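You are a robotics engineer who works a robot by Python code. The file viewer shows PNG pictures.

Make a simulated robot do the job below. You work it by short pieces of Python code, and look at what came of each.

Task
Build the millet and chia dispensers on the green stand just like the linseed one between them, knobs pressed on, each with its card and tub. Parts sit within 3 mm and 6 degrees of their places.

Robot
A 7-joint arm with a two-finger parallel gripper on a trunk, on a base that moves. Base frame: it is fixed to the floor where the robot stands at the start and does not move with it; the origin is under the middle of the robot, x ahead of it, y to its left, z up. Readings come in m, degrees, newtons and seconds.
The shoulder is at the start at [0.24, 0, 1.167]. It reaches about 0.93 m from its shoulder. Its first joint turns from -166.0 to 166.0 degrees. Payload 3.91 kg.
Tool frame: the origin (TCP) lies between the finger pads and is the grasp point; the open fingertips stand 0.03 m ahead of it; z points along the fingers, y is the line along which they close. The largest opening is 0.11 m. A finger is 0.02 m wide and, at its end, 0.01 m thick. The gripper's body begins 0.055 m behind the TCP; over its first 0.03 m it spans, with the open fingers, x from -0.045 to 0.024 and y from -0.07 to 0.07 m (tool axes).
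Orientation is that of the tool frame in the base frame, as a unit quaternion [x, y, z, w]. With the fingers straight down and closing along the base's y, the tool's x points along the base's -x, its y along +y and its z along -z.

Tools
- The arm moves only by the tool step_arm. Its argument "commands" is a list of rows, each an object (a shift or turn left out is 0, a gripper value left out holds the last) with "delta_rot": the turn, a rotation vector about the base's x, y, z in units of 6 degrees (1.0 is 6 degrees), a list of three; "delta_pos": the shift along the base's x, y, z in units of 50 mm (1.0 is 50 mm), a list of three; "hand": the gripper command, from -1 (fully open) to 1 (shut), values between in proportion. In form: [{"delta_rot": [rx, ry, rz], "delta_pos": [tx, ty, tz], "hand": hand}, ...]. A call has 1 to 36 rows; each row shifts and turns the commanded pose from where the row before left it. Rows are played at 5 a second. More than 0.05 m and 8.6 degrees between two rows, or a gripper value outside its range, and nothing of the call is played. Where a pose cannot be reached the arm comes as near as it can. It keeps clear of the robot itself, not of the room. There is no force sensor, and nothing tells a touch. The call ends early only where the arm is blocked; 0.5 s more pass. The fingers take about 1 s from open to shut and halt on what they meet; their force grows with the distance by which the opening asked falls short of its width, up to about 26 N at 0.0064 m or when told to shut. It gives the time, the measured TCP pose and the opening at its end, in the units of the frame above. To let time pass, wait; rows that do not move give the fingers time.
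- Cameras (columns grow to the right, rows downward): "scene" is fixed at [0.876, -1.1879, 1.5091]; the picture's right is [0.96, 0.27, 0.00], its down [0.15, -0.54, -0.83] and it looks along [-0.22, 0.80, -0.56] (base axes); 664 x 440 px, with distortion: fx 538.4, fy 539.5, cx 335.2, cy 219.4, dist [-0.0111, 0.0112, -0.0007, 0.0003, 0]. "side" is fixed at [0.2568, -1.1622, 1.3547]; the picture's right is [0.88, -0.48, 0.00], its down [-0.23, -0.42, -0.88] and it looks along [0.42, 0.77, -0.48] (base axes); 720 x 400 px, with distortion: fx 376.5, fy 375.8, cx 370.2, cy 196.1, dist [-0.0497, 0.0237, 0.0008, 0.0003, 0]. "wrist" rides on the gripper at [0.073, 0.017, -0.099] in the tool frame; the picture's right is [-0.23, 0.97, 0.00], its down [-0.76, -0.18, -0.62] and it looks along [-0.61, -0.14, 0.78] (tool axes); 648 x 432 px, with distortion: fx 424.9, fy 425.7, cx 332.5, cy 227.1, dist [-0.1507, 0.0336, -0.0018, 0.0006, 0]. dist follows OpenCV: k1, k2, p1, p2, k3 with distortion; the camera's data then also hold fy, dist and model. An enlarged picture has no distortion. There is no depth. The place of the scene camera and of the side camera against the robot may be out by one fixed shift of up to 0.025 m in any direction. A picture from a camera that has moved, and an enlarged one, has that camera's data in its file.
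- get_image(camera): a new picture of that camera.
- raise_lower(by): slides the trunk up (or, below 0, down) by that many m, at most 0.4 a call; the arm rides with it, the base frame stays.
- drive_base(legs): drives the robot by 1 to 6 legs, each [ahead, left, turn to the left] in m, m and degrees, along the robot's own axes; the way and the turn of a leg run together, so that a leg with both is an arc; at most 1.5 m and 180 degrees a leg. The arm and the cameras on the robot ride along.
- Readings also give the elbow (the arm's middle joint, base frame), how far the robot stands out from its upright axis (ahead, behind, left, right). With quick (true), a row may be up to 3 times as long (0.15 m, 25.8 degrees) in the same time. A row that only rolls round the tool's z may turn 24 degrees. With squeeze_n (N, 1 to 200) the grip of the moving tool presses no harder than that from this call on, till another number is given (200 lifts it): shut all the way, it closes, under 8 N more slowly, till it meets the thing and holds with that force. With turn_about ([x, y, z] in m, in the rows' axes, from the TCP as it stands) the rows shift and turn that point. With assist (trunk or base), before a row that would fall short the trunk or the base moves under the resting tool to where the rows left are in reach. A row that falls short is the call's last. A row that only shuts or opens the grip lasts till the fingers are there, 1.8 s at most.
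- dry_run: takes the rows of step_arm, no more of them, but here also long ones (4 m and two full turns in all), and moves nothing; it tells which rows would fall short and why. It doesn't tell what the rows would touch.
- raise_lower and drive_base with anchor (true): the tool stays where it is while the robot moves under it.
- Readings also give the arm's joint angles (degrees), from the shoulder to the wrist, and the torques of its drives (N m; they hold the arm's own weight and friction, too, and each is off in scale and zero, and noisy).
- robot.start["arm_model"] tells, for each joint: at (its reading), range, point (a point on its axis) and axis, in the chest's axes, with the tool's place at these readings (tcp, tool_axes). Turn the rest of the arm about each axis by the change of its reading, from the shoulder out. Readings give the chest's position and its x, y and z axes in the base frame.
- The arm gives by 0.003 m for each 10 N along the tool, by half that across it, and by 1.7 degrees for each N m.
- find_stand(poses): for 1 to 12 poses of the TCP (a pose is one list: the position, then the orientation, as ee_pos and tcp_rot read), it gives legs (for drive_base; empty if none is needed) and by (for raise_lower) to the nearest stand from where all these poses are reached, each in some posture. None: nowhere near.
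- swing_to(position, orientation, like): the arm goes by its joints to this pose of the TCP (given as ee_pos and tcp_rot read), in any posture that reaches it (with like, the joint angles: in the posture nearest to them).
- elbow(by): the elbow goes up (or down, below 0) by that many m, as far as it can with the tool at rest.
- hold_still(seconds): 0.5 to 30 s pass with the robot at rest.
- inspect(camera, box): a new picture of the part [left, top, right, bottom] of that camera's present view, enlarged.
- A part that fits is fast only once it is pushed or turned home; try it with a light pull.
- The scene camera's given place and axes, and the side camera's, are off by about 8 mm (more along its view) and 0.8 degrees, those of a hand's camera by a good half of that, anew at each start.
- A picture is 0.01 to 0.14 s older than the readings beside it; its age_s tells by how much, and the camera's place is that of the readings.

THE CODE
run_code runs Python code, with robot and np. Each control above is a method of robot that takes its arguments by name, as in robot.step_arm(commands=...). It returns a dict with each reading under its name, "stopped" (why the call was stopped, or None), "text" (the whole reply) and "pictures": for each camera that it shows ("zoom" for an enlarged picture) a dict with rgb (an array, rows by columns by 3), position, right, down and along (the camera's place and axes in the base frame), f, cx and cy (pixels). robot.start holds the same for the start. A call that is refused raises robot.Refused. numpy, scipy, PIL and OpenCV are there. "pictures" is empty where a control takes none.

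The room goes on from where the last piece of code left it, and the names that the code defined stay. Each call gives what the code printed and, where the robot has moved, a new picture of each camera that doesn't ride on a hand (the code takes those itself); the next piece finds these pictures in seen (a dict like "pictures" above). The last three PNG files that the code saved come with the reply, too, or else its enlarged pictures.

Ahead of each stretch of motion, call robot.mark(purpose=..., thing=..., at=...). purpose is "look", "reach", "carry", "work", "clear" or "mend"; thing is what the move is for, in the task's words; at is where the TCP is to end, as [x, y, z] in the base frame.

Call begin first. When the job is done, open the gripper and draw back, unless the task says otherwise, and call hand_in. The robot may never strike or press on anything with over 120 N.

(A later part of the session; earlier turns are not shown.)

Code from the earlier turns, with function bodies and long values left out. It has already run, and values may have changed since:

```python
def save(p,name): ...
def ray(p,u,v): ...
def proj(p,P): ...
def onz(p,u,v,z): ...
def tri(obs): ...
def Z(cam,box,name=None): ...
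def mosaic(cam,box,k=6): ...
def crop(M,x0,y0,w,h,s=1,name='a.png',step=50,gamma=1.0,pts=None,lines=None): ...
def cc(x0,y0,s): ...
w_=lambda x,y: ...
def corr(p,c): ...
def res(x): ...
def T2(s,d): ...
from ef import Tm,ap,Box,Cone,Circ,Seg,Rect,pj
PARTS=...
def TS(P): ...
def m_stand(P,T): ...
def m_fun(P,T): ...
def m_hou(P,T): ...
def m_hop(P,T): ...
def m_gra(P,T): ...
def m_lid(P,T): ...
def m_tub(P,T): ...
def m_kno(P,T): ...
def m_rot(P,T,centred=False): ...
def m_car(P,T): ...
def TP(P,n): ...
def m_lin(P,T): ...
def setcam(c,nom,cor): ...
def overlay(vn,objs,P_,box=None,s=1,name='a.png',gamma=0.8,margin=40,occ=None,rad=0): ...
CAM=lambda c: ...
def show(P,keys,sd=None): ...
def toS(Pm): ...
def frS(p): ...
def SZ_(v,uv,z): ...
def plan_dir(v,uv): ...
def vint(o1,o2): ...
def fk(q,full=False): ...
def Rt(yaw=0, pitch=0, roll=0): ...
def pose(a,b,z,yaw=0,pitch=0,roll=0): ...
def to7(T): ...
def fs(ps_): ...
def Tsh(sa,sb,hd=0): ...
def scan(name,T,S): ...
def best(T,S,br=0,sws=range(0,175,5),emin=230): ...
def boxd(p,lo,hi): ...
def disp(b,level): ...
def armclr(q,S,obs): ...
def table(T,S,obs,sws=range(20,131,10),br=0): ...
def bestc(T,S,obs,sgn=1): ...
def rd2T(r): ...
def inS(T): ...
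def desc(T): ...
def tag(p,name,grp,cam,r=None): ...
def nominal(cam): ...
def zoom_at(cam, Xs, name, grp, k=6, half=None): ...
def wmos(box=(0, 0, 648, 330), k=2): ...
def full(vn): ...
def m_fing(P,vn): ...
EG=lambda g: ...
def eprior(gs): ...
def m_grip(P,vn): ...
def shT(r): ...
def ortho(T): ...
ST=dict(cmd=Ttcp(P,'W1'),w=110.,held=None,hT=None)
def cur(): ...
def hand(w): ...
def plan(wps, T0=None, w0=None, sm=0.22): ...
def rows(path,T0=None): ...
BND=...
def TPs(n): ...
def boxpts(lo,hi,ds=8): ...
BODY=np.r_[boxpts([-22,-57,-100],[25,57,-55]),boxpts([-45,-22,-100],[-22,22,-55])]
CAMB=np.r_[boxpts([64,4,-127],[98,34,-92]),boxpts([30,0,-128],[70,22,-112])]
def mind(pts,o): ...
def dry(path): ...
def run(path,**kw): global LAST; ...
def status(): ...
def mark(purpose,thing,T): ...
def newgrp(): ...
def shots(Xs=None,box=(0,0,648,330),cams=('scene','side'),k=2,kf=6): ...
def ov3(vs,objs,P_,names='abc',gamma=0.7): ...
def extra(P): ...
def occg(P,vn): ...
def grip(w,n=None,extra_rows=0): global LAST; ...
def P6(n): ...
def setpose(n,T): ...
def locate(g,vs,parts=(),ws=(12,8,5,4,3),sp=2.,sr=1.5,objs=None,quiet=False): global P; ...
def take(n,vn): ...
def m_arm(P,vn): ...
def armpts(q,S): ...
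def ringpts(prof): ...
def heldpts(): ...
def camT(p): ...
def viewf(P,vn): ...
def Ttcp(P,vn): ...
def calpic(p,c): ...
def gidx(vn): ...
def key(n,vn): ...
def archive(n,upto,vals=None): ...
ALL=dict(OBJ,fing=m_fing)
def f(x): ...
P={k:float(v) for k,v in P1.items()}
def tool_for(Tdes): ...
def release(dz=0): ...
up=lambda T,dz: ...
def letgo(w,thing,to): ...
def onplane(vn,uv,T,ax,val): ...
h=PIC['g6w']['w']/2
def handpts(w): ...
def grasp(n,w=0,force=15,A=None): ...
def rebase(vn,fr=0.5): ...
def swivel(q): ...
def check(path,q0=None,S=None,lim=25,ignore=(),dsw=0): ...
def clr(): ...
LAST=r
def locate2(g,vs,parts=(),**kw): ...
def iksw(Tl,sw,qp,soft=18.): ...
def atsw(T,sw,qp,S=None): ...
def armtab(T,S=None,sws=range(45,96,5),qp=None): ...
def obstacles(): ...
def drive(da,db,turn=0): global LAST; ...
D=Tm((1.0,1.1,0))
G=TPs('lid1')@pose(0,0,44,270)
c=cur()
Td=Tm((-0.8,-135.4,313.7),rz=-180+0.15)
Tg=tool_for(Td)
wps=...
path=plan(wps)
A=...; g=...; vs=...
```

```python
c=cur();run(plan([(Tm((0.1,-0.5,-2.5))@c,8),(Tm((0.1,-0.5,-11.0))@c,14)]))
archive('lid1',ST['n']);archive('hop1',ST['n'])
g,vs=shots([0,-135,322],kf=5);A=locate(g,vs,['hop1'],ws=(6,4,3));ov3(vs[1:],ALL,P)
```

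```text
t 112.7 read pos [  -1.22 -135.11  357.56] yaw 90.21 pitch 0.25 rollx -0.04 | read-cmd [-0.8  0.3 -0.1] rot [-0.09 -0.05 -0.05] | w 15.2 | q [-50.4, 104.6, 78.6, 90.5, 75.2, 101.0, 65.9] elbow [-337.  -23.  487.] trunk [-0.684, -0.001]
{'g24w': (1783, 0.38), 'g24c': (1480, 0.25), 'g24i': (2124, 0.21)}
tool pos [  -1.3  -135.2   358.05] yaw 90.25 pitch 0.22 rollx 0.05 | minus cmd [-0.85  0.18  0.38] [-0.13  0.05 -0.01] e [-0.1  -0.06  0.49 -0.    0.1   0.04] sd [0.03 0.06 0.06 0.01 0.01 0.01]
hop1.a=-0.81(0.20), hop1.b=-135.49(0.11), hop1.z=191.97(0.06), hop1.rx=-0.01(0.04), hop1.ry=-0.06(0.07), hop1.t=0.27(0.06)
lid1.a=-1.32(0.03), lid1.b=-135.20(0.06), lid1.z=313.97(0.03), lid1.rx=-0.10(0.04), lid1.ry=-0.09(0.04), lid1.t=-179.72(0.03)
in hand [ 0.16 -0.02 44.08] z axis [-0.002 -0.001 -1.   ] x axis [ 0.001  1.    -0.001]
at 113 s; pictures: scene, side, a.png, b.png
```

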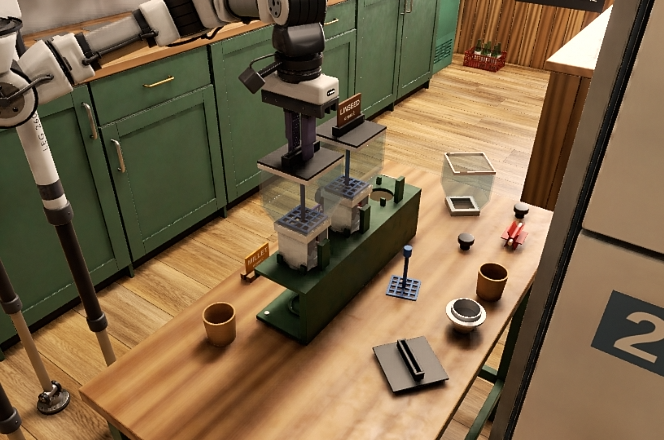

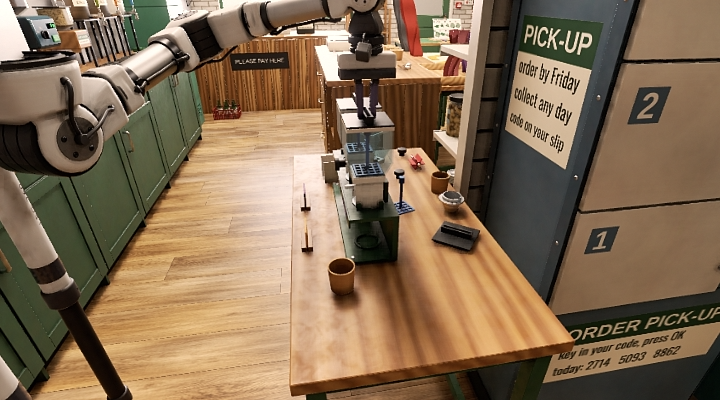

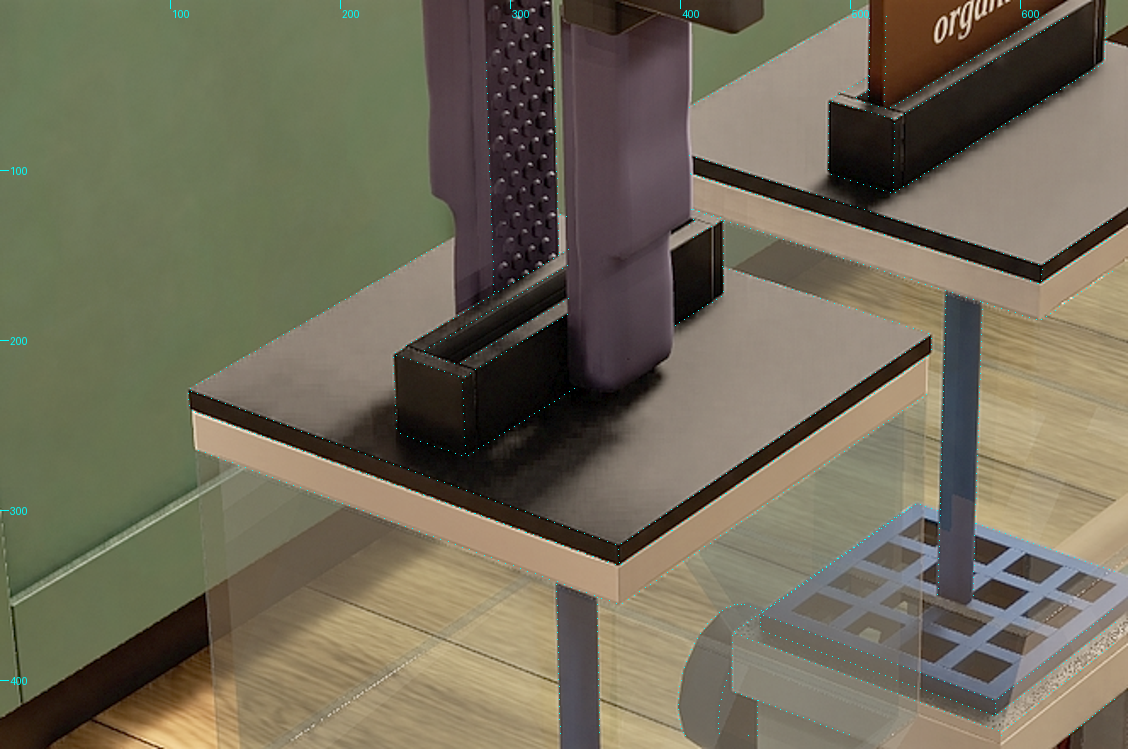

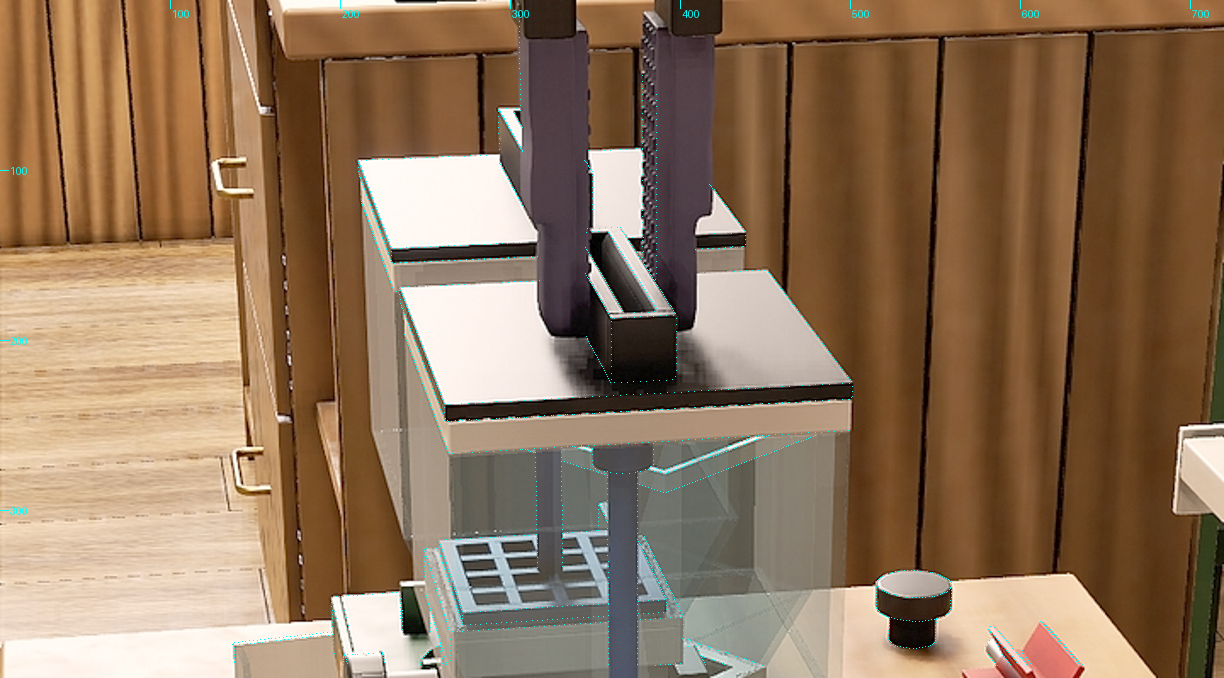

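```python
P['cdz']=0.;P['Lc']=326.5;P['cdZ']=54.8
BND['car']=[([-2,-35,0],[2,35,55])]
c=cur();run(plan([(Tm((0.9,0,0))@c,3)],sm=0.1));c=cur()
archive('lid1',ST['n']);ST['held']=None
G=TPs('carC')@pose(0,0,64,90)
wps=[(up(c,28),90,30),(pose(-110,-105,388,90),180,28),(pose(-152,20,300,90),220,24),(up(G,90),220,22),(up(G,30),150,20),(G,40,20)]
path=plan(wps,w0=28);check(path,lim=25);check(path,lim=25,dsw=-10)
if dry(path):
    letgo(28,'lid',wps[0][0]);mark('reach','CHIA card',G);run(path);clr()
    g,vs=shots([-150,100,40]);zoom_at('scene',[0,-135,322],g+'c2',g,5);zoom_at('side',[0,-135,322],g+'i2',g,5)
    A=locate(g,vs+[g+'c2',g+'i2'],['carC','lid1','hop1']);ov3(vs,ALL,P)
```

```text
t 113.6 read pos [  -0.65 -134.6   358.26] yaw 90.21 pitch 0.25 rollx -0.04 | read-cmd [-1.1  0.8  0.6] rot [-0.09 -0.05 -0.05] | w 15.2 | q [-50.3, 104.6, 78.7, 90.3, 75.2, 101.0, 66.1] elbow [-337.  -23.  487.] trunk [-0.684, -0.001]
rows 23 | near: fing-lid1 2@0, fing-hop1 6@0, fing-carC 8@19, fing-holders 19@22, fing-gra1 20@0 | q_end [-77.  85. 103.  88.  94.  77.  97.] sw 84..84 end 84 margins [84. 15. 44. 41. 70. 14. 75.] 
rows 23 | near: fing-lid1 2@0, fing-hop1 6@0, fing-carC 8@19, fing-holders 19@22, fing-gra1 20@0 | q_end [-77.  86. 103.  88.  94.  77.  97.] sw 82..83 end 83 margins [84. 14. 44. 41. 70. 15. 75.] 
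dry: every row is in reach
t 114.4 read pos [  -0.69 -134.5   358.26] yaw 90.21 pitch 0.25 rollx -0.04 | read-cmd [-1.1  0.9  0.6] rot [-0.09 -0.05 -0.05] | w 28.3 | q [-50.3, 104.6, 78.7, 90.3, 75.2, 101.0, 66.1] elbow [-337.  -23.  487.] trunk [-0.684, -0.001]
t 119.1 read pos [-149.92  100.92   64.16] yaw 90.14 pitch 0.03 rollx -0.16 | read-cmd [-0.1  0.7  0.2] rot [ 0.03 -0.16  0.29] | w 20.3 | q [-77.6, 82.6, 99.8, 87.8, 97.2, 79.9, 97.5] elbow [-497.   19.  334.] trunk [-0.684, -0.001]
sw 88.1 arm clearance 73 (stand)
{'g25w': (454, 0.24), 'g25c': (1302, 0.35), 'g25i': (1364, 0.48), 'g25c2': (1518, 0.24), 'g25i2': (2348, 0.18)}
tool pos [-150.06  101.16   64.18] yaw 90.13 pitch 0.12 rollx -0.02 | minus cmd [-0.22  0.94  0.18] [ 0.12 -0.02  0.28] e [-0.05  0.27  0.01  0.14  0.1  -0.01] sd [0.06 0.15 0.23 0.08 0.07 0.04]
carC.a=-149.71(0.08), carC.b=99.63(0.22), carC.z=0.09(0.17), carC.rx=-0.10(0.21), carC.ry=0.04(0.09), carC.t=-0.04(0.06)
lid1.a=-0.34(0.03), lid1.b=-134.63(0.08), lid1.z=313.67(0.03), lid1.rx=-0.03(0.04), lid1.ry=-0.02(0.05), lid1.t=-179.76(0.05)
hop1.a=-0.82(0.05), hop1.b=-135.71(0.09), hop1.z=191.88(0.05), hop1.rx=-0.10(0.03), hop1.ry=0.03(0.03), hop1.t=0.26(0.06)
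at 119 s; pictures: scene, side, a.png, b.png, c.png
```

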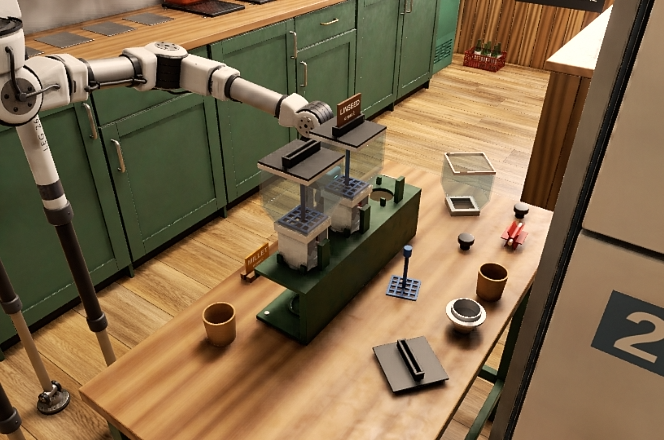

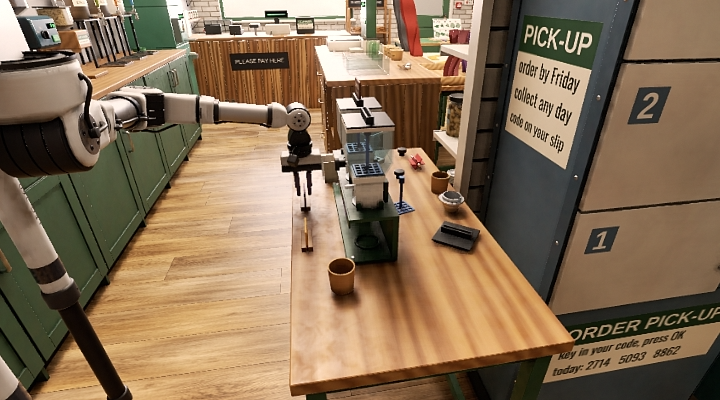

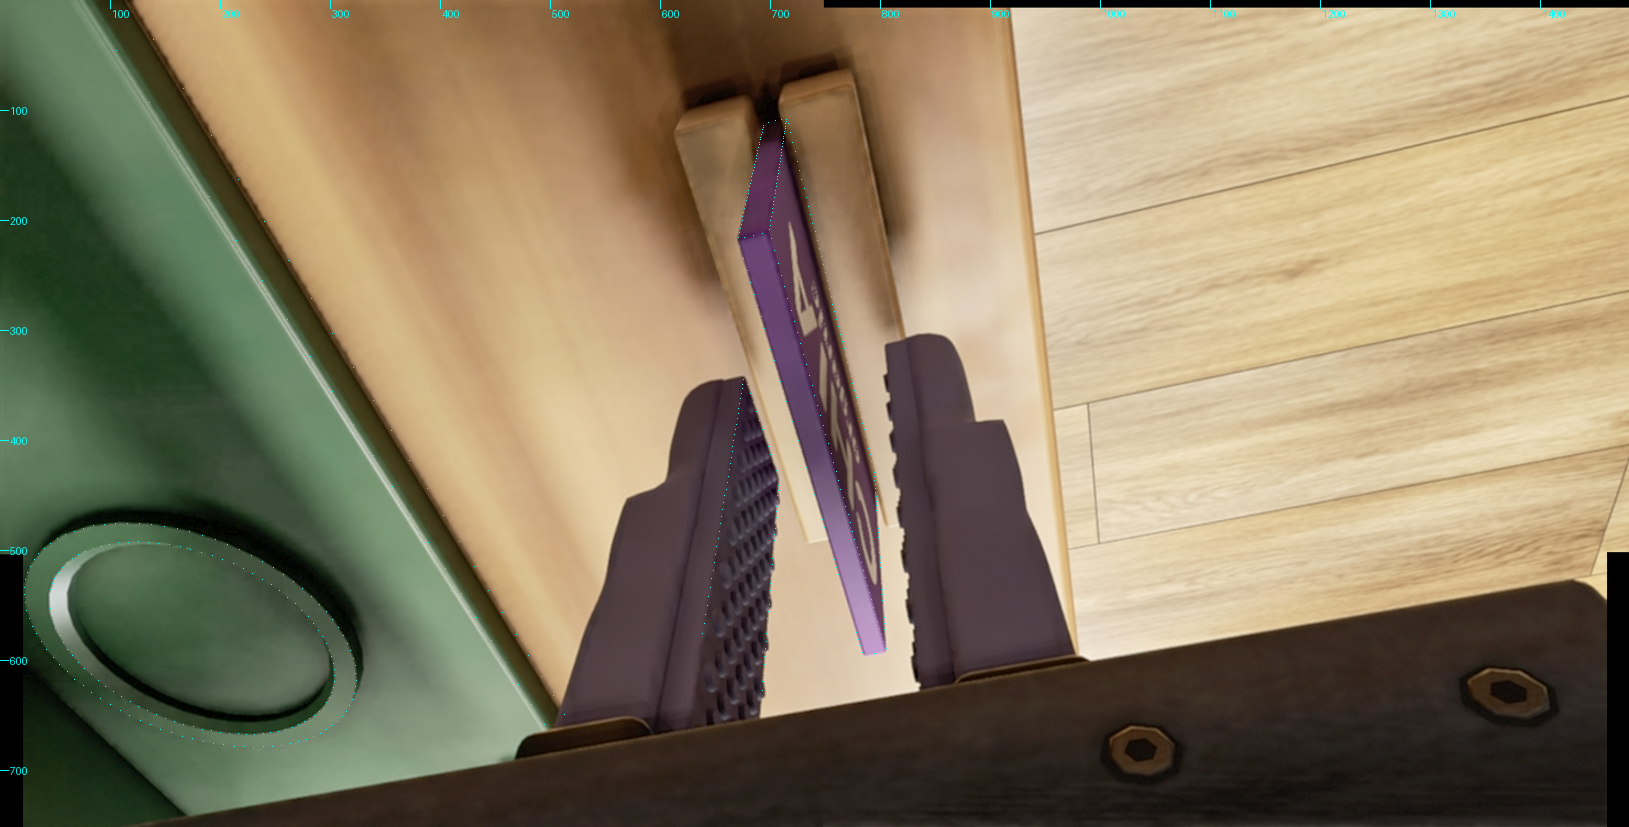

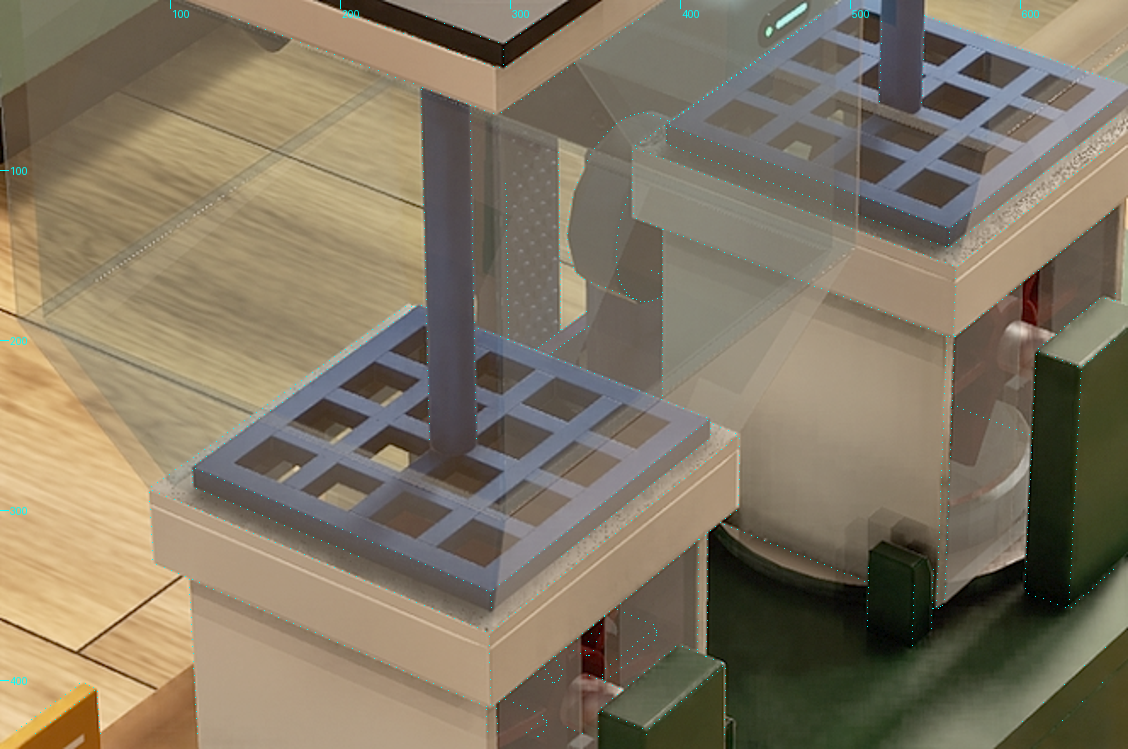

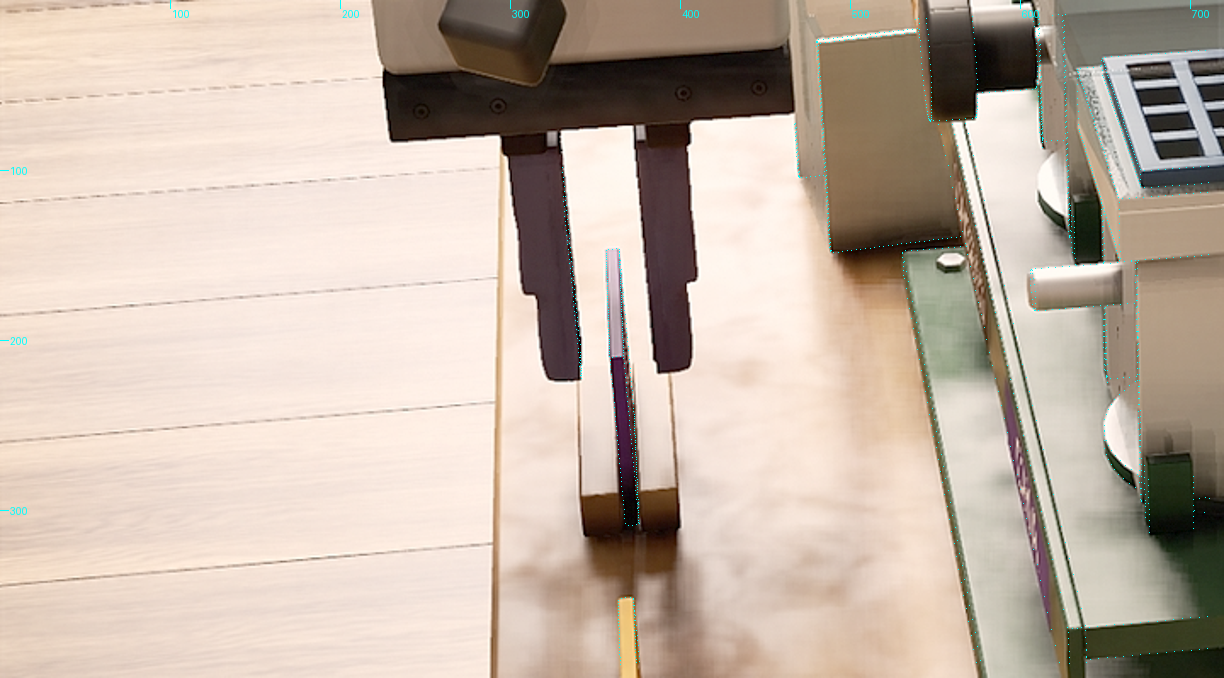

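```python
import inspect as _i
print(desc(cur()))
print(ST)
print(ALL)
```

```text
pos [-149.84  100.22   64.  ] yaw 89.85 pitch -0.00 rollx 0.00
{'cmd': array([[  -0.328,   -0.945,    0.   ,  567.852],
       [  -0.945,    0.328,    0.   , -197.488],
       [  -0.   ,   -0.   ,   -1.   ,  844.138],
       [   0.   ,    0.   ,    0.   ,    1.   ]]), 'w': 20, 'held': None, 'hT': array([[ 0.001,  1.   , -0.002,  0.164],
       [ 1.   , -0.001, -0.001, -0.022],
       [-0.001, -0.002, -1.   , 44.077],
       [ 0.   ,  0.   ,  0.   ,  1.   ]]), 'n': 25, 'off': array([ 0.371, -1.331, -1.315]), 'gw': 15.2, 'rider': None}
{'stand': <function <lambda> at 0x7f53689e7060>, 'lin': <function <lambda> at 0x7f53689e7100>, 'fun1': <function <lambda>.<locals>.<lambda> at 0x7f5368a3d940>, 'fun2': <function <lambda>.<locals>.<lambda> at 0x7f5368a3e200>, 'hou1': <function <lambda>.<locals>.<lambda> at 0x7f5368a3da80>, 'hou2': <function <lambda>.<locals>.<lambda> at 0x7f5368a3db20>, 'hop1': <function <lambda>.<locals>.<lambda> at 0x7f5368a3e3e0>, 'hop2': <function <lambda>.<locals>.<lambda> at 0x7f5368a3e8e0>, 'gra1': <function <lambda>.<locals>.<lambda> at 0x7f5368a3e5c0>, 'gra2': <function <lambda>.<locals>.<lambda> at 0x7f5368a3d9e0>, 'lid1': <function <lambda>.<locals>.<lambda> at 0x7f5368a3e700>, 'lid2': <function <lambda>.<locals>.<lambda> at 0x7f5368a3e7a0>, 'tub1': <function <lambda>.<locals>.<lambda> at 0x7f5368a3e840>, 'tub2': <function <lambda>.<locals>.<lambda> at 0x7f5368a3eca0>, 'kno1': <function <lambda>.<locals>.<lambda> at 0x7f5368a3e980>, 'kno2': <function <lambda>.<locals>.<lambda> at 0x7f5368a3e660>, 'rot1': <function <lambda>.<locals>.<lambda> at 0x7f5368a3eac0>, 'rot2': <function <lambda>.<locals>.<lambda> at 0x7f5368a3eb60>, 'carM': <function <lambda>.<locals>.<lambda>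 at 0x7f5368a3ec00>, 'carC': <function <lambda>.<locals>.<lambda> at 0x7f5368a3e520>, 'fing': <function m_fing at 0x7f536896dc60>}
at 119 s; pictures: none, as the robot has not moved
```

```python
for n in PARTS: print(n,np.round([P[k] for k in P6(n)],2))
print({k:round(v,2) for k,v in P.items() if k.startswith('lin') or k.startswith('L')})
print(desc(A)); print(LAST['text'])
```

```text
fun1 [   0.02 -135.     90.11   -0.04    0.07  -45.27]
fun2 [268.32  -3.51   0.     0.     0.     0.  ]
hou1 [  -0.46 -135.93  129.1    -0.14    0.01   -0.  ]
hou2 [-54.06 266.13   0.     0.     0.     6.55]
hop1 [  -0.82 -135.71  191.88   -0.1     0.03    0.26]
hop2 [ 99.48 378.44   0.     0.     0.    38.18]
gra1 [   0.16 -135.14  206.72   -0.01    0.09    0.36]
gra2 [125.77  28.28   0.     0.     0.    17.75]
lid1 [  -0.34 -134.63  313.67   -0.03   -0.02 -179.76]
lid2 [ 230.86 -145.36    0.      0.      0.     51.17]
tub1 [ -79.4  -279.21    0.      0.      0.      0.  ]
tub2 [273.21 113.28   0.     0.     0.     0.  ]
kno1 [171.1  230.69   0.     0.     0.     0.  ]
kno2 [229.94 427.89   0.     0.     0.     0.  ]
rot1 [  -0.5 -135.8  147.3    0.     0.     0. ]
rot2 [253.76 310.99   0.     0.     0.   -86.89]
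carM [-149.9   -99.93    0.      0.      0.     -0.05]
carC [-149.71   99.63    0.09   -0.1     0.04   -0.04]
{'Lh': 129.04, 'Lo': 192.41, 'Lg': 207.49, 'Ll': 314.43, 'Lkz': 169.17, 'Lka': -63.62, 'Lc': 326.5}
pos [-150.06  101.16   64.18] yaw 90.13 pitch 0.12 rollx -0.02
t: 119.1
ee_pos: [0.568, -0.1968, 0.8443]
tcp_rot: [-0.582, 0.814, -0.001, 0.001]
grip_width: 0.0203
joint angles: [-77.6, 82.6, 99.8, 87.8, 97.2, 79.9, 97.5]
joint torques: [-0.18, 18.92, -8.78, 0.26, 0.15, -0.03, 0.15]
elbow: [0.2135, -0.1612, 1.114]
joints allow a turn about the tool's z of: [70.0, -290.0]
trunk travel left (down, up): [-0.684, -0.001]
robot x, y, heading: [-0.1341, -0.4996, 0.1]
stands out: [0.765, 0.34, 0.401, 0.34]
chest position: [0.003, -0.4999, 1.1685]
chest axes: [[1.0, 0.0012, 0.0], [-0.0012, 1.0, 0.0], [0.0, 0.0, 1.0]]
at 119 s; pictures: none, as the robot has not moved
```

```python
mark('reach','chia card',cur())
grasp('carC',0,15,A=A)
print(np.round(ST['hT'],3))
Cdes=Tm((P['lid1.a'],P['lid1.b'],P['lid1.z']+12.07),rz=0.24)
Tg=tool_for(Cdes);print(desc(Tg))
T0=cur()
hov=up(Tg,22)
path=plan([(up(T0,25),60),(up(T0,90),200),(Tm((0,-120,290))@T0,250),(Tm((-70,0,15))@hov,250),(Tm((0,0,10))@hov,150),(hov,50)])
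check(path);dry(path)
zoom_at('scene',np.array([-150,100,50.]),'tmp1','tmpg',4) if False else None
r=robot.inspect(camera='side',box=[200,60,520,260])
```

```text
t 120.4 read pos [-149.92  100.92   64.16] yaw 90.14 pitch 0.03 rollx -0.16 | read-cmd [-0.1  0.7  0.2] rot [ 0.03 -0.16  0.29] | w 2.9 | q [-77.6, 82.5, 99.8, 87.8, 97.2, 79.9, 97.5] elbow [-497.   19.  334.] trunk [-0.684, -0.001]
[[ 0.003 -1.    -0.004  1.663]
 [-1.    -0.003 -0.001 -0.327]
 [ 0.001  0.004 -1.    64.086]
 [ 0.     0.     0.     1.   ]]
pos [  -0.75 -133.22  389.83] yaw 90.41 pitch 0.22 rollx -0.06
rows 20 | near: held-holders -7@0, held-table 0@0, held-lid1 6@19, fing-holders 20@0 | q_end [-49. 111.  78.  85.  70. 103.  68.] sw 84..88 end 84 margins [84. 12. 47. 43. 67. 11. 75.] 
dry: every row is in reach
at 120 s; pictures: scene, side, 435_zoom.png
```

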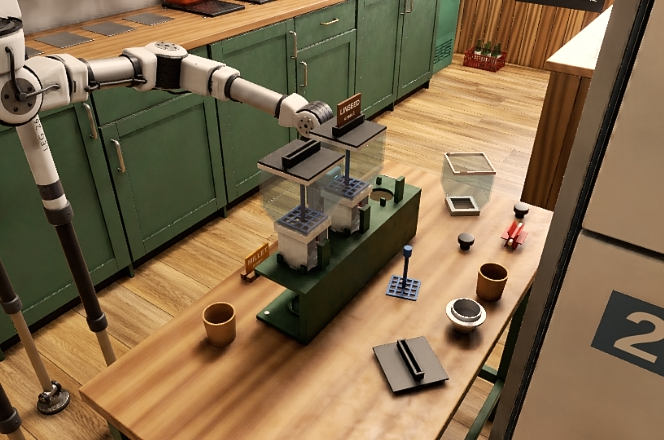

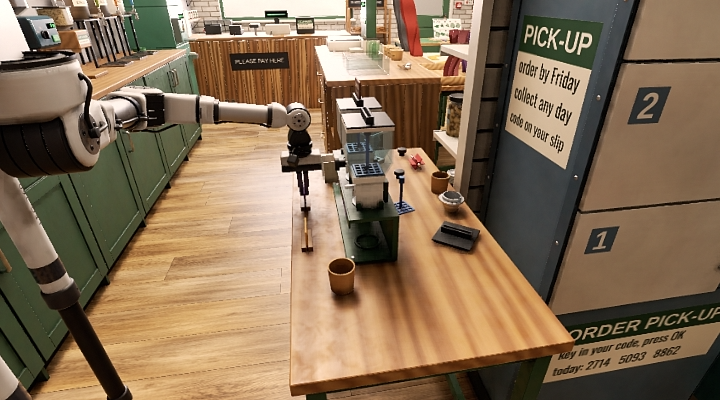

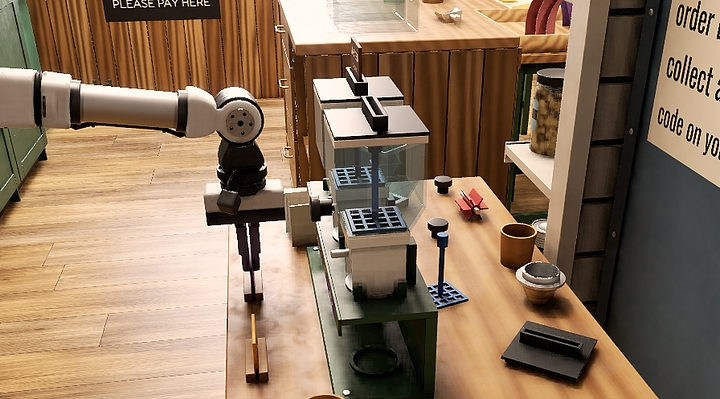

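```python
mark('carry','chia card',Tg)
run(path)
g,vs=shots(np.array([0,-135,350.]),kf=6)
A=locate(g,vs,['lid1'])
ov3(vs,ALL,P)
```

```text
t 124.6 read pos [   0.86 -133.76  413.16] yaw 90.46 pitch 0.07 rollx 0.09 | read-cmd [ 1.6 -0.5  1.3] rot [-0.16  0.15  0.05] | w 2.9 | q [-49.7, 111.2, 78.2, 85.4, 69.4, 102.7, 68.4] elbow [-341.  -41.  528.] trunk [-0.684, -0.001]
{'g26w': (1757, 0.39), 'g26c': (1083, 0.28), 'g26i': (1612, 0.21)}
tool pos [  -0.31 -133.86  412.43] yaw 90.52 pitch 0.13 rollx -0.01 | minus cmd [ 0.44 -0.64  0.59] [-0.09  0.05  0.1 ] e [-1.14  0.28 -0.74  0.03 -0.11  0.06] sd [0.03 0.05 0.07 0.01 0.01 0.01]
lid1.a=-0.29(0.03), lid1.b=-134.78(0.05), lid1.z=313.66(0.03), lid1.rx=-0.02(0.04), lid1.ry=-0.05(0.04), lid1.t=-179.76(0.04)
carC.a=-0.27(0.05), carC.b=-134.86(0.09), carC.z=348.28(0.06), carC.rx=0.20(0.11), carC.ry=-0.12(0.06), carC.t=0.61(0.07)
in hand [ 1.14 -0.02 64.14] z axis [ 0.001  0.002 -1.   ] x axis [-0.002 -1.    -0.002]
at 125 s; pictures: scene, side, a.png, b.png, c.png
```

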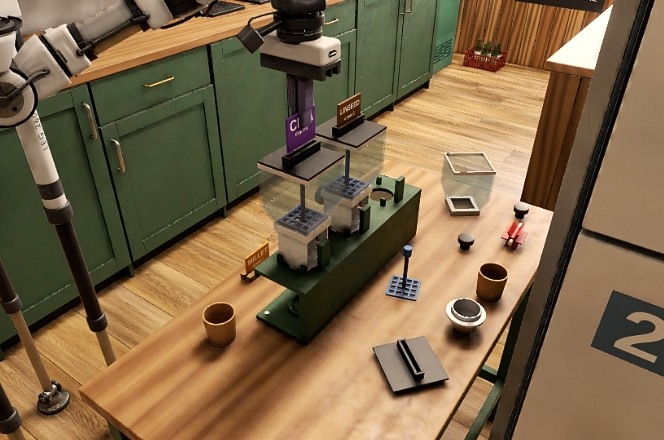

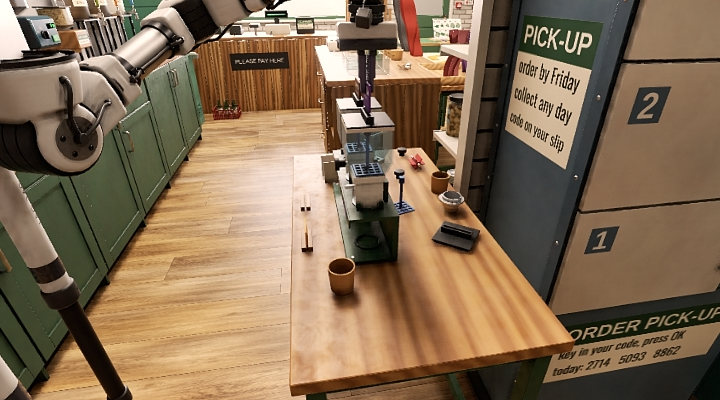

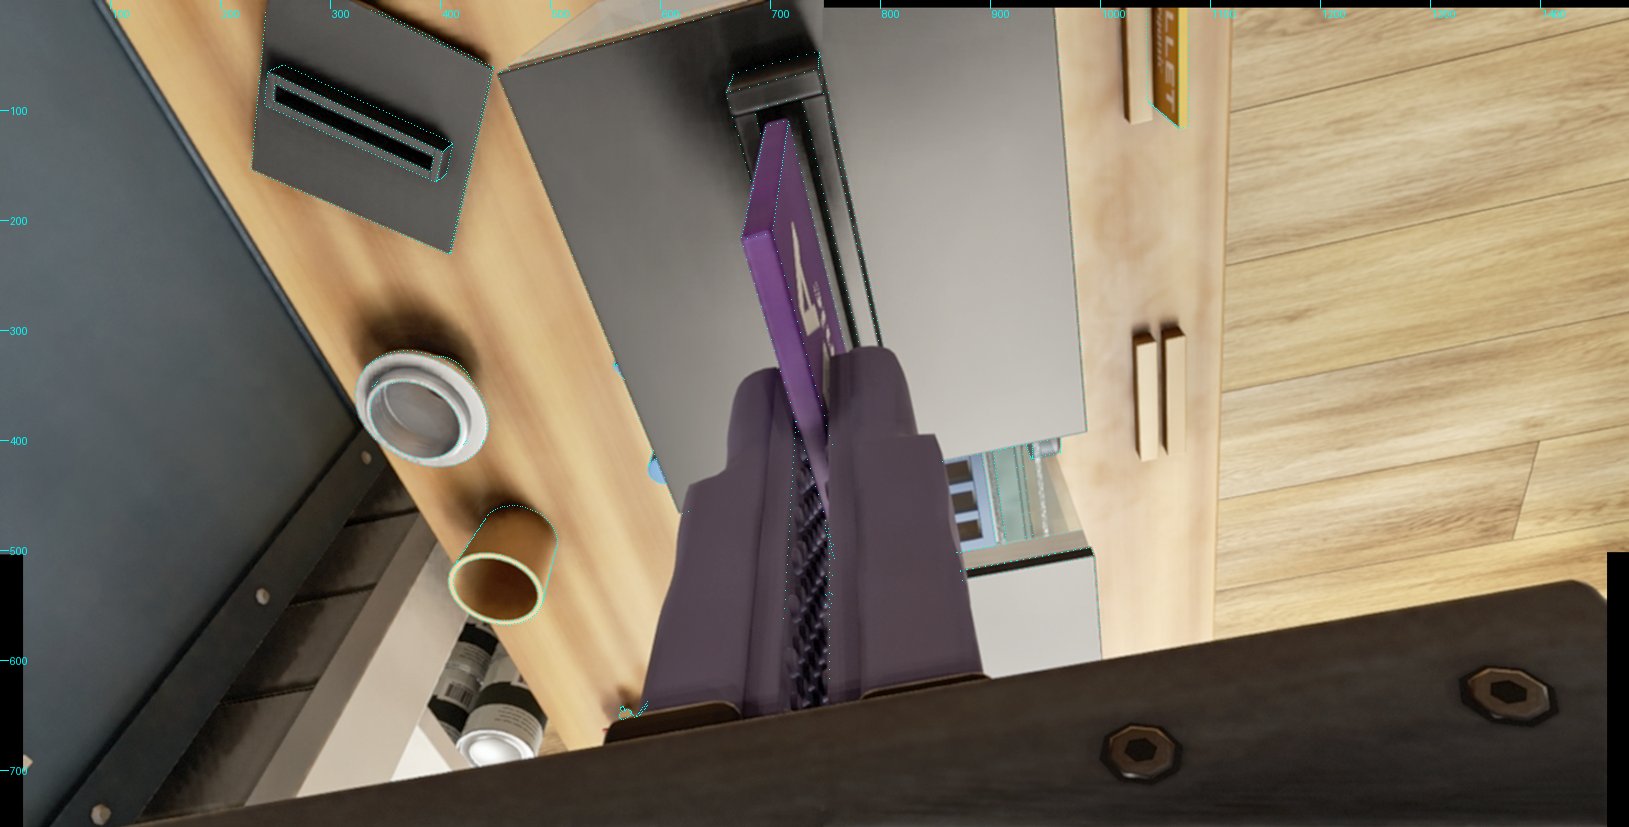

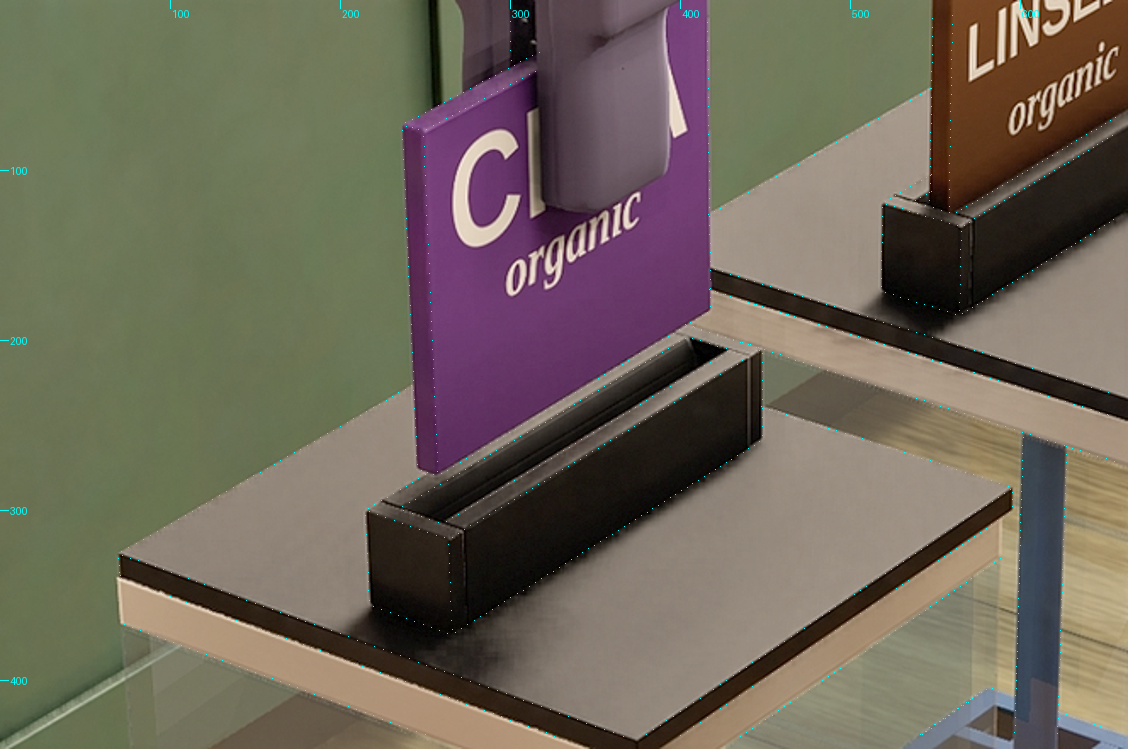

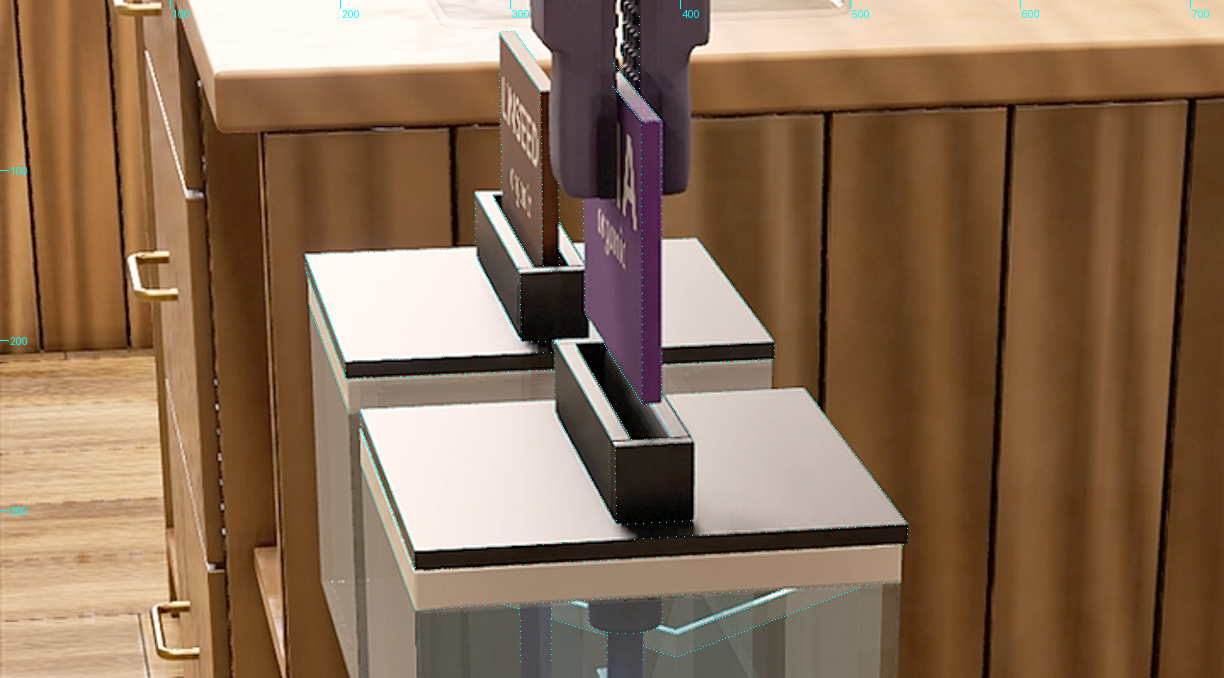

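```python
T0=cur()
T1=Tm((0,0,-22.3))@T0;T1[:3,:3]=Tm(rz=-0.3)[:3,:3]@T1[:3,:3]
run(plan([(up(T1,4),35),(T1,12)]))
g,vs=shots(np.array([0,-135,350.]),kf=6)
A=locate(g,vs,['lid1'])
```

```text
t 126.5 read pos [  -0.47 -133.59  390.56] yaw 89.96 pitch 0.09 rollx -0.07 | read-cmd [ 0.3 -0.4  1. ] rot [-0.13 -0.   -0.16] | w 2.9 | q [-50.4, 109.4, 79.3, 87.6, 70.7, 100.9, 68.2] elbow [-334.  -34.  517.] trunk [-0.684, -0.001]
{'g27w': (1626, 0.38), 'g27c': (1026, 0.28), 'g27i': (1453, 0.19)}
tool pos [  -1.06 -132.83  389.74] yaw 90.07 pitch 0.06 rollx 0.01 | minus cmd [-0.31  0.39  0.2 ] [-0.16  0.07 -0.05] e [-0.3   0.91 -0.83 -0.    0.08  0.11] sd [0.03 0.04 0.06 0.01 0.01 0.01]
lid1.a=-0.84(0.03), lid1.b=-134.89(0.05), lid1.z=313.63(0.03), lid1.rx=-0.03(0.04), lid1.ry=-0.04(0.04), lid1.t=-179.70(0.04)
carC.a=-0.94(0.11), carC.b=-134.08(0.14), carC.z=325.47(0.08), carC.rx=0.13(0.16), carC.ry=-0.16(0.13), carC.t=0.17(0.09)
in hand [ 1.33 -0.13 64.26] z axis [ 0.001  0.003 -1.   ] x axis [-0.002 -1.    -0.003]
at 127 s; pictures: scene, side, 453_zoom.png, 454_zoom.png, 455_zoom.png
```

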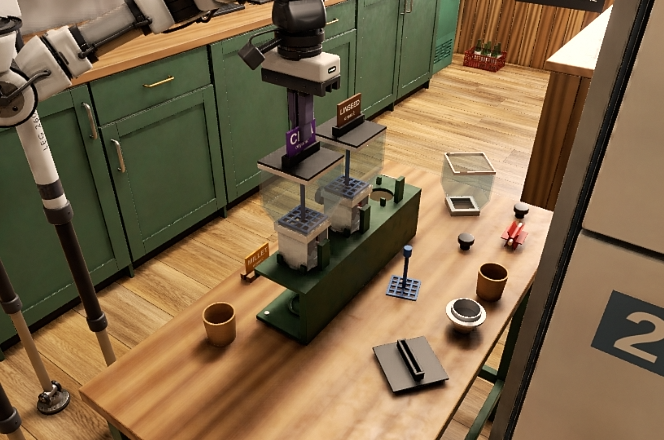

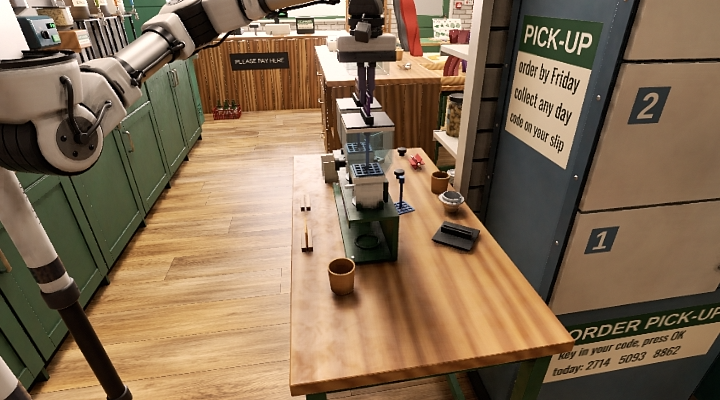

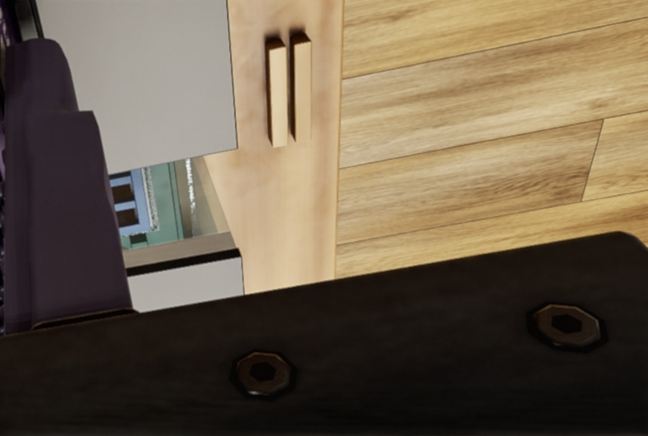

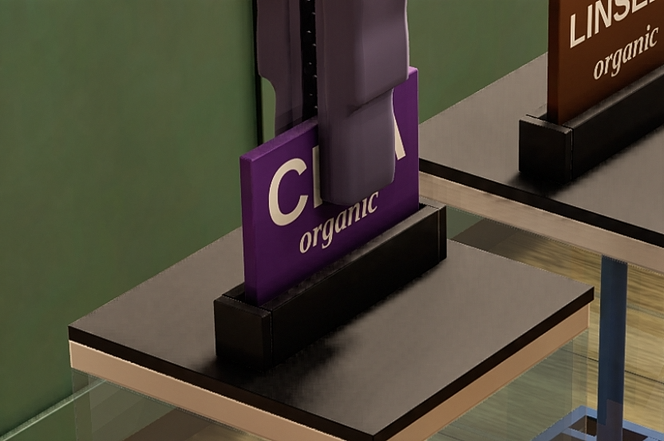

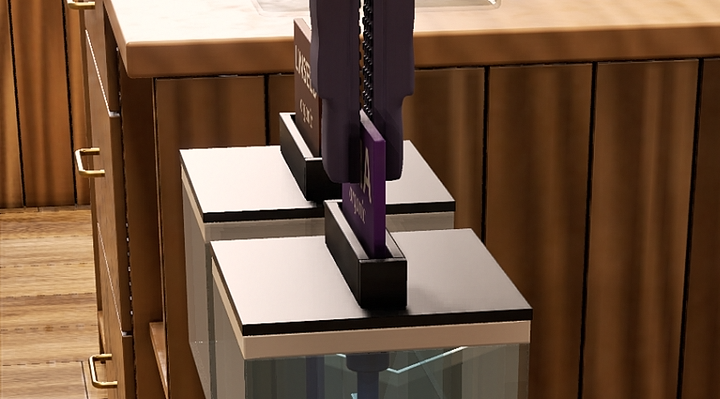

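```python
def centreT(S=None):
    S=inS(shT(LAST)) if S is None else S
    return S@Tm((-240,0,0))
def checkdrive(da,db,turn,q=None,T=None,w=20,S=None,lim=60):
    S=inS(shT(LAST)) if S is None else S;q=np.array(LAST['joint angles'],float) if q is None else q;T=cur() if T is None else T
    C=centreT(S);d=C[:3,:3].T@[da,db,0];th=np.radians(turn)
    V=lambda t:np.array([[np.sin(t),np.cos(t)-1],[1-np.cos(t),np.sin(t)]])/t if abs(t)>1e-9 else np.eye(2)
    u=np.linalg.solve(V(th),d[:2]);ob=obstacles();rep={};cs=[]
    hp=heldpts() if ST['held'] else None
    for f in np.linspace(0,1,31):
        p=V(th*f)@(u*f);M=C@Tm((p[0],p[1],0),rz=turn*f)@np.linalg.inv(C);Sf=M@S;Tf=M@T;cs.append((M@C)[:2,3])
        parts={'arm':armpts(q,Sf),'body':ap(Tf,BODY),'cam':ap(Tf,CAMB),'fing':ap(Tf,handpts(w))}
        if ST['held']: parts['held']=ap(Tf@ST['hT'],hp)
        for pn,pts in parts.items():
            for on,o in ob.items():
                dd=mind(pts,o)
                if dd<lim and dd<rep.get((pn,on),(1e9,))[0]: rep[(pn,on)]=(dd,f)
    cs=np.array(cs)
    print('near:',', '.join('%s-%s %.0f@%.2f'%(*k,*v) for k,v in sorted(rep.items(),key=lambda x:x[1][0])),'| end tool',desc(Tf),'shoulder',np.round(Sf[:3,3]),'centre a range',np.round([cs[:,0].min(),cs[:,0].max()]))
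    return Sf,Tf
print({k:(np.round(v,0) if not isinstance(v,tuple) else 'tuple') for k,v in list(obstacles().items())[:2]})
print(list(obstacles().keys()))
h=ST['held'];ST['held']=None
T0=cur();TL=Tm((-10,0,70))@T0
path=plan([(up(T0,30),80),(TL,150)],w0=20)
q1=check(path)
C=centreT();print(np.round(C[:3,3]),desc(C@pose(0,0,0)))
SA,TA=checkdrive(-550-C[0,3],60-C[1,3],-19.1,q=q1,T=TL)
for yaw in(0,-20,20,40):
    Tf=pose(P['fun2.a'],P['fun2.b'],70.5,yaw)
    p2=plan([(pose(P['fun2.a']-10,P['fun2.b'],200,yaw),250,72),(up(Tf,50),200),(Tf,60)],T0=TA,w0=20)
    check(p2,q1,SA,lim=50)
ST['held']=h
```

```text
Traceback (most recent call last):
  File "code78", line 21, in <module>
    print({k:(np.round(v,0) if not isinstance(v,tuple) else 'tuple') for k,v in list(obstacles().items())[:2]})
              ~~~~~~~~^^^^^
ValueError: setting an array element with a sequence. The requested array has an inhomogeneous shape after 2 dimensions. The detected shape was (1, 3) + inhomogeneous part.
at 127 s; pictures: none, as the robot has not moved
```

```python
print(list(obstacles().keys()))
h=ST['held'];ST['held']=None
T0=cur();TL=Tm((-10,0,70))@T0
path=plan([(up(T0,30),80),(TL,150)],w0=20)
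q1=check(path)
C=centreT();print(np.round(C[:3,3]),desc(C@pose(0,0,0)))
SA,TA=checkdrive(-550-C[0,3],60-C[1,3],-19.1,q=q1,T=TL)
for yaw in(0,-20,20,40):
    Tf=pose(P['fun2.a'],P['fun2.b'],70.5,yaw)
    p2=plan([(pose(P['fun2.a']-10,P['fun2.b'],200,yaw),250,72),(up(Tf,50),200),(Tf,60)],T0=TA,w0=20)
    check(p2,q1,SA,lim=50)
ST['held']=h
```

```text
['table', 'shelf', 'locker', 'stand', 'posts', 'pegs', 'lin', 'holders', 'fun1', 'fun2', 'hou1', 'hou2', 'hop1', 'hop2', 'gra1', 'gra2', 'lid1', 'lid2', 'tub1', 'tub2', 'kno1', 'kno2', 'rot1', 'rot2', 'carM']
rows 8 | near: fing-carC 8@3, fing-lid1 19@0 | q_end [-50. 115.  75.  82.  67. 107.  70.] sw 84..84 end 84 margins [114.   9.  68.  59.  93.   8. 102.] 
[-716. -415.  390.] pos [-716.31 -415.12  389.95] yaw 19.08 pitch 0.01 rollx -0.00
near: fing-carC 49@0.17, fing-lin 53@0.27 | end tool pos [208.96  95.5  459.56] yaw 71.01 pitch 0.22 rollx -0.06 shoulder [-310.   60.  390.] centre a range [-716. -550.]
rows 20 | near: fing-fun2 2@19, fing-tub2 40@19, fing-table 40@19 | q_end [-34.  86. 102.  81.  93.  77. 132.] sw 84..84 end 84 margins [114.  10.  45.  58.  71.   8.  40.] 
rows 22 | near: fing-fun2 2@21, fing-tub2 40@21, fing-table 40@21, fing-lid2 48@21 | q_end [-34.  86. 102.  81.  93.  77. 152.] sw 84..84 end 84 margins [114.  10.  45.  58.  71.   8.  20.] 
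rows 17 | near: fing-fun2 2@16, fing-tub2 40@16, fing-table 40@16 | q_end [-34.  86. 102.  81.  93.  77. 112.] sw 84..84 end 84 margins [114.  10.  45.  58.  71.   8.  60.] 
rows 17 | near: fing-fun2 -1@16, fing-table 40@16, fing-tub2 46@16 | q_end [-34.  86. 102.  81.  93.  77.  92.] sw 84..84 end 84 margins [114.  10.  45.  58.  71.   8.  80.]
at 127 s; pictures: none, as the robot has not moved
```

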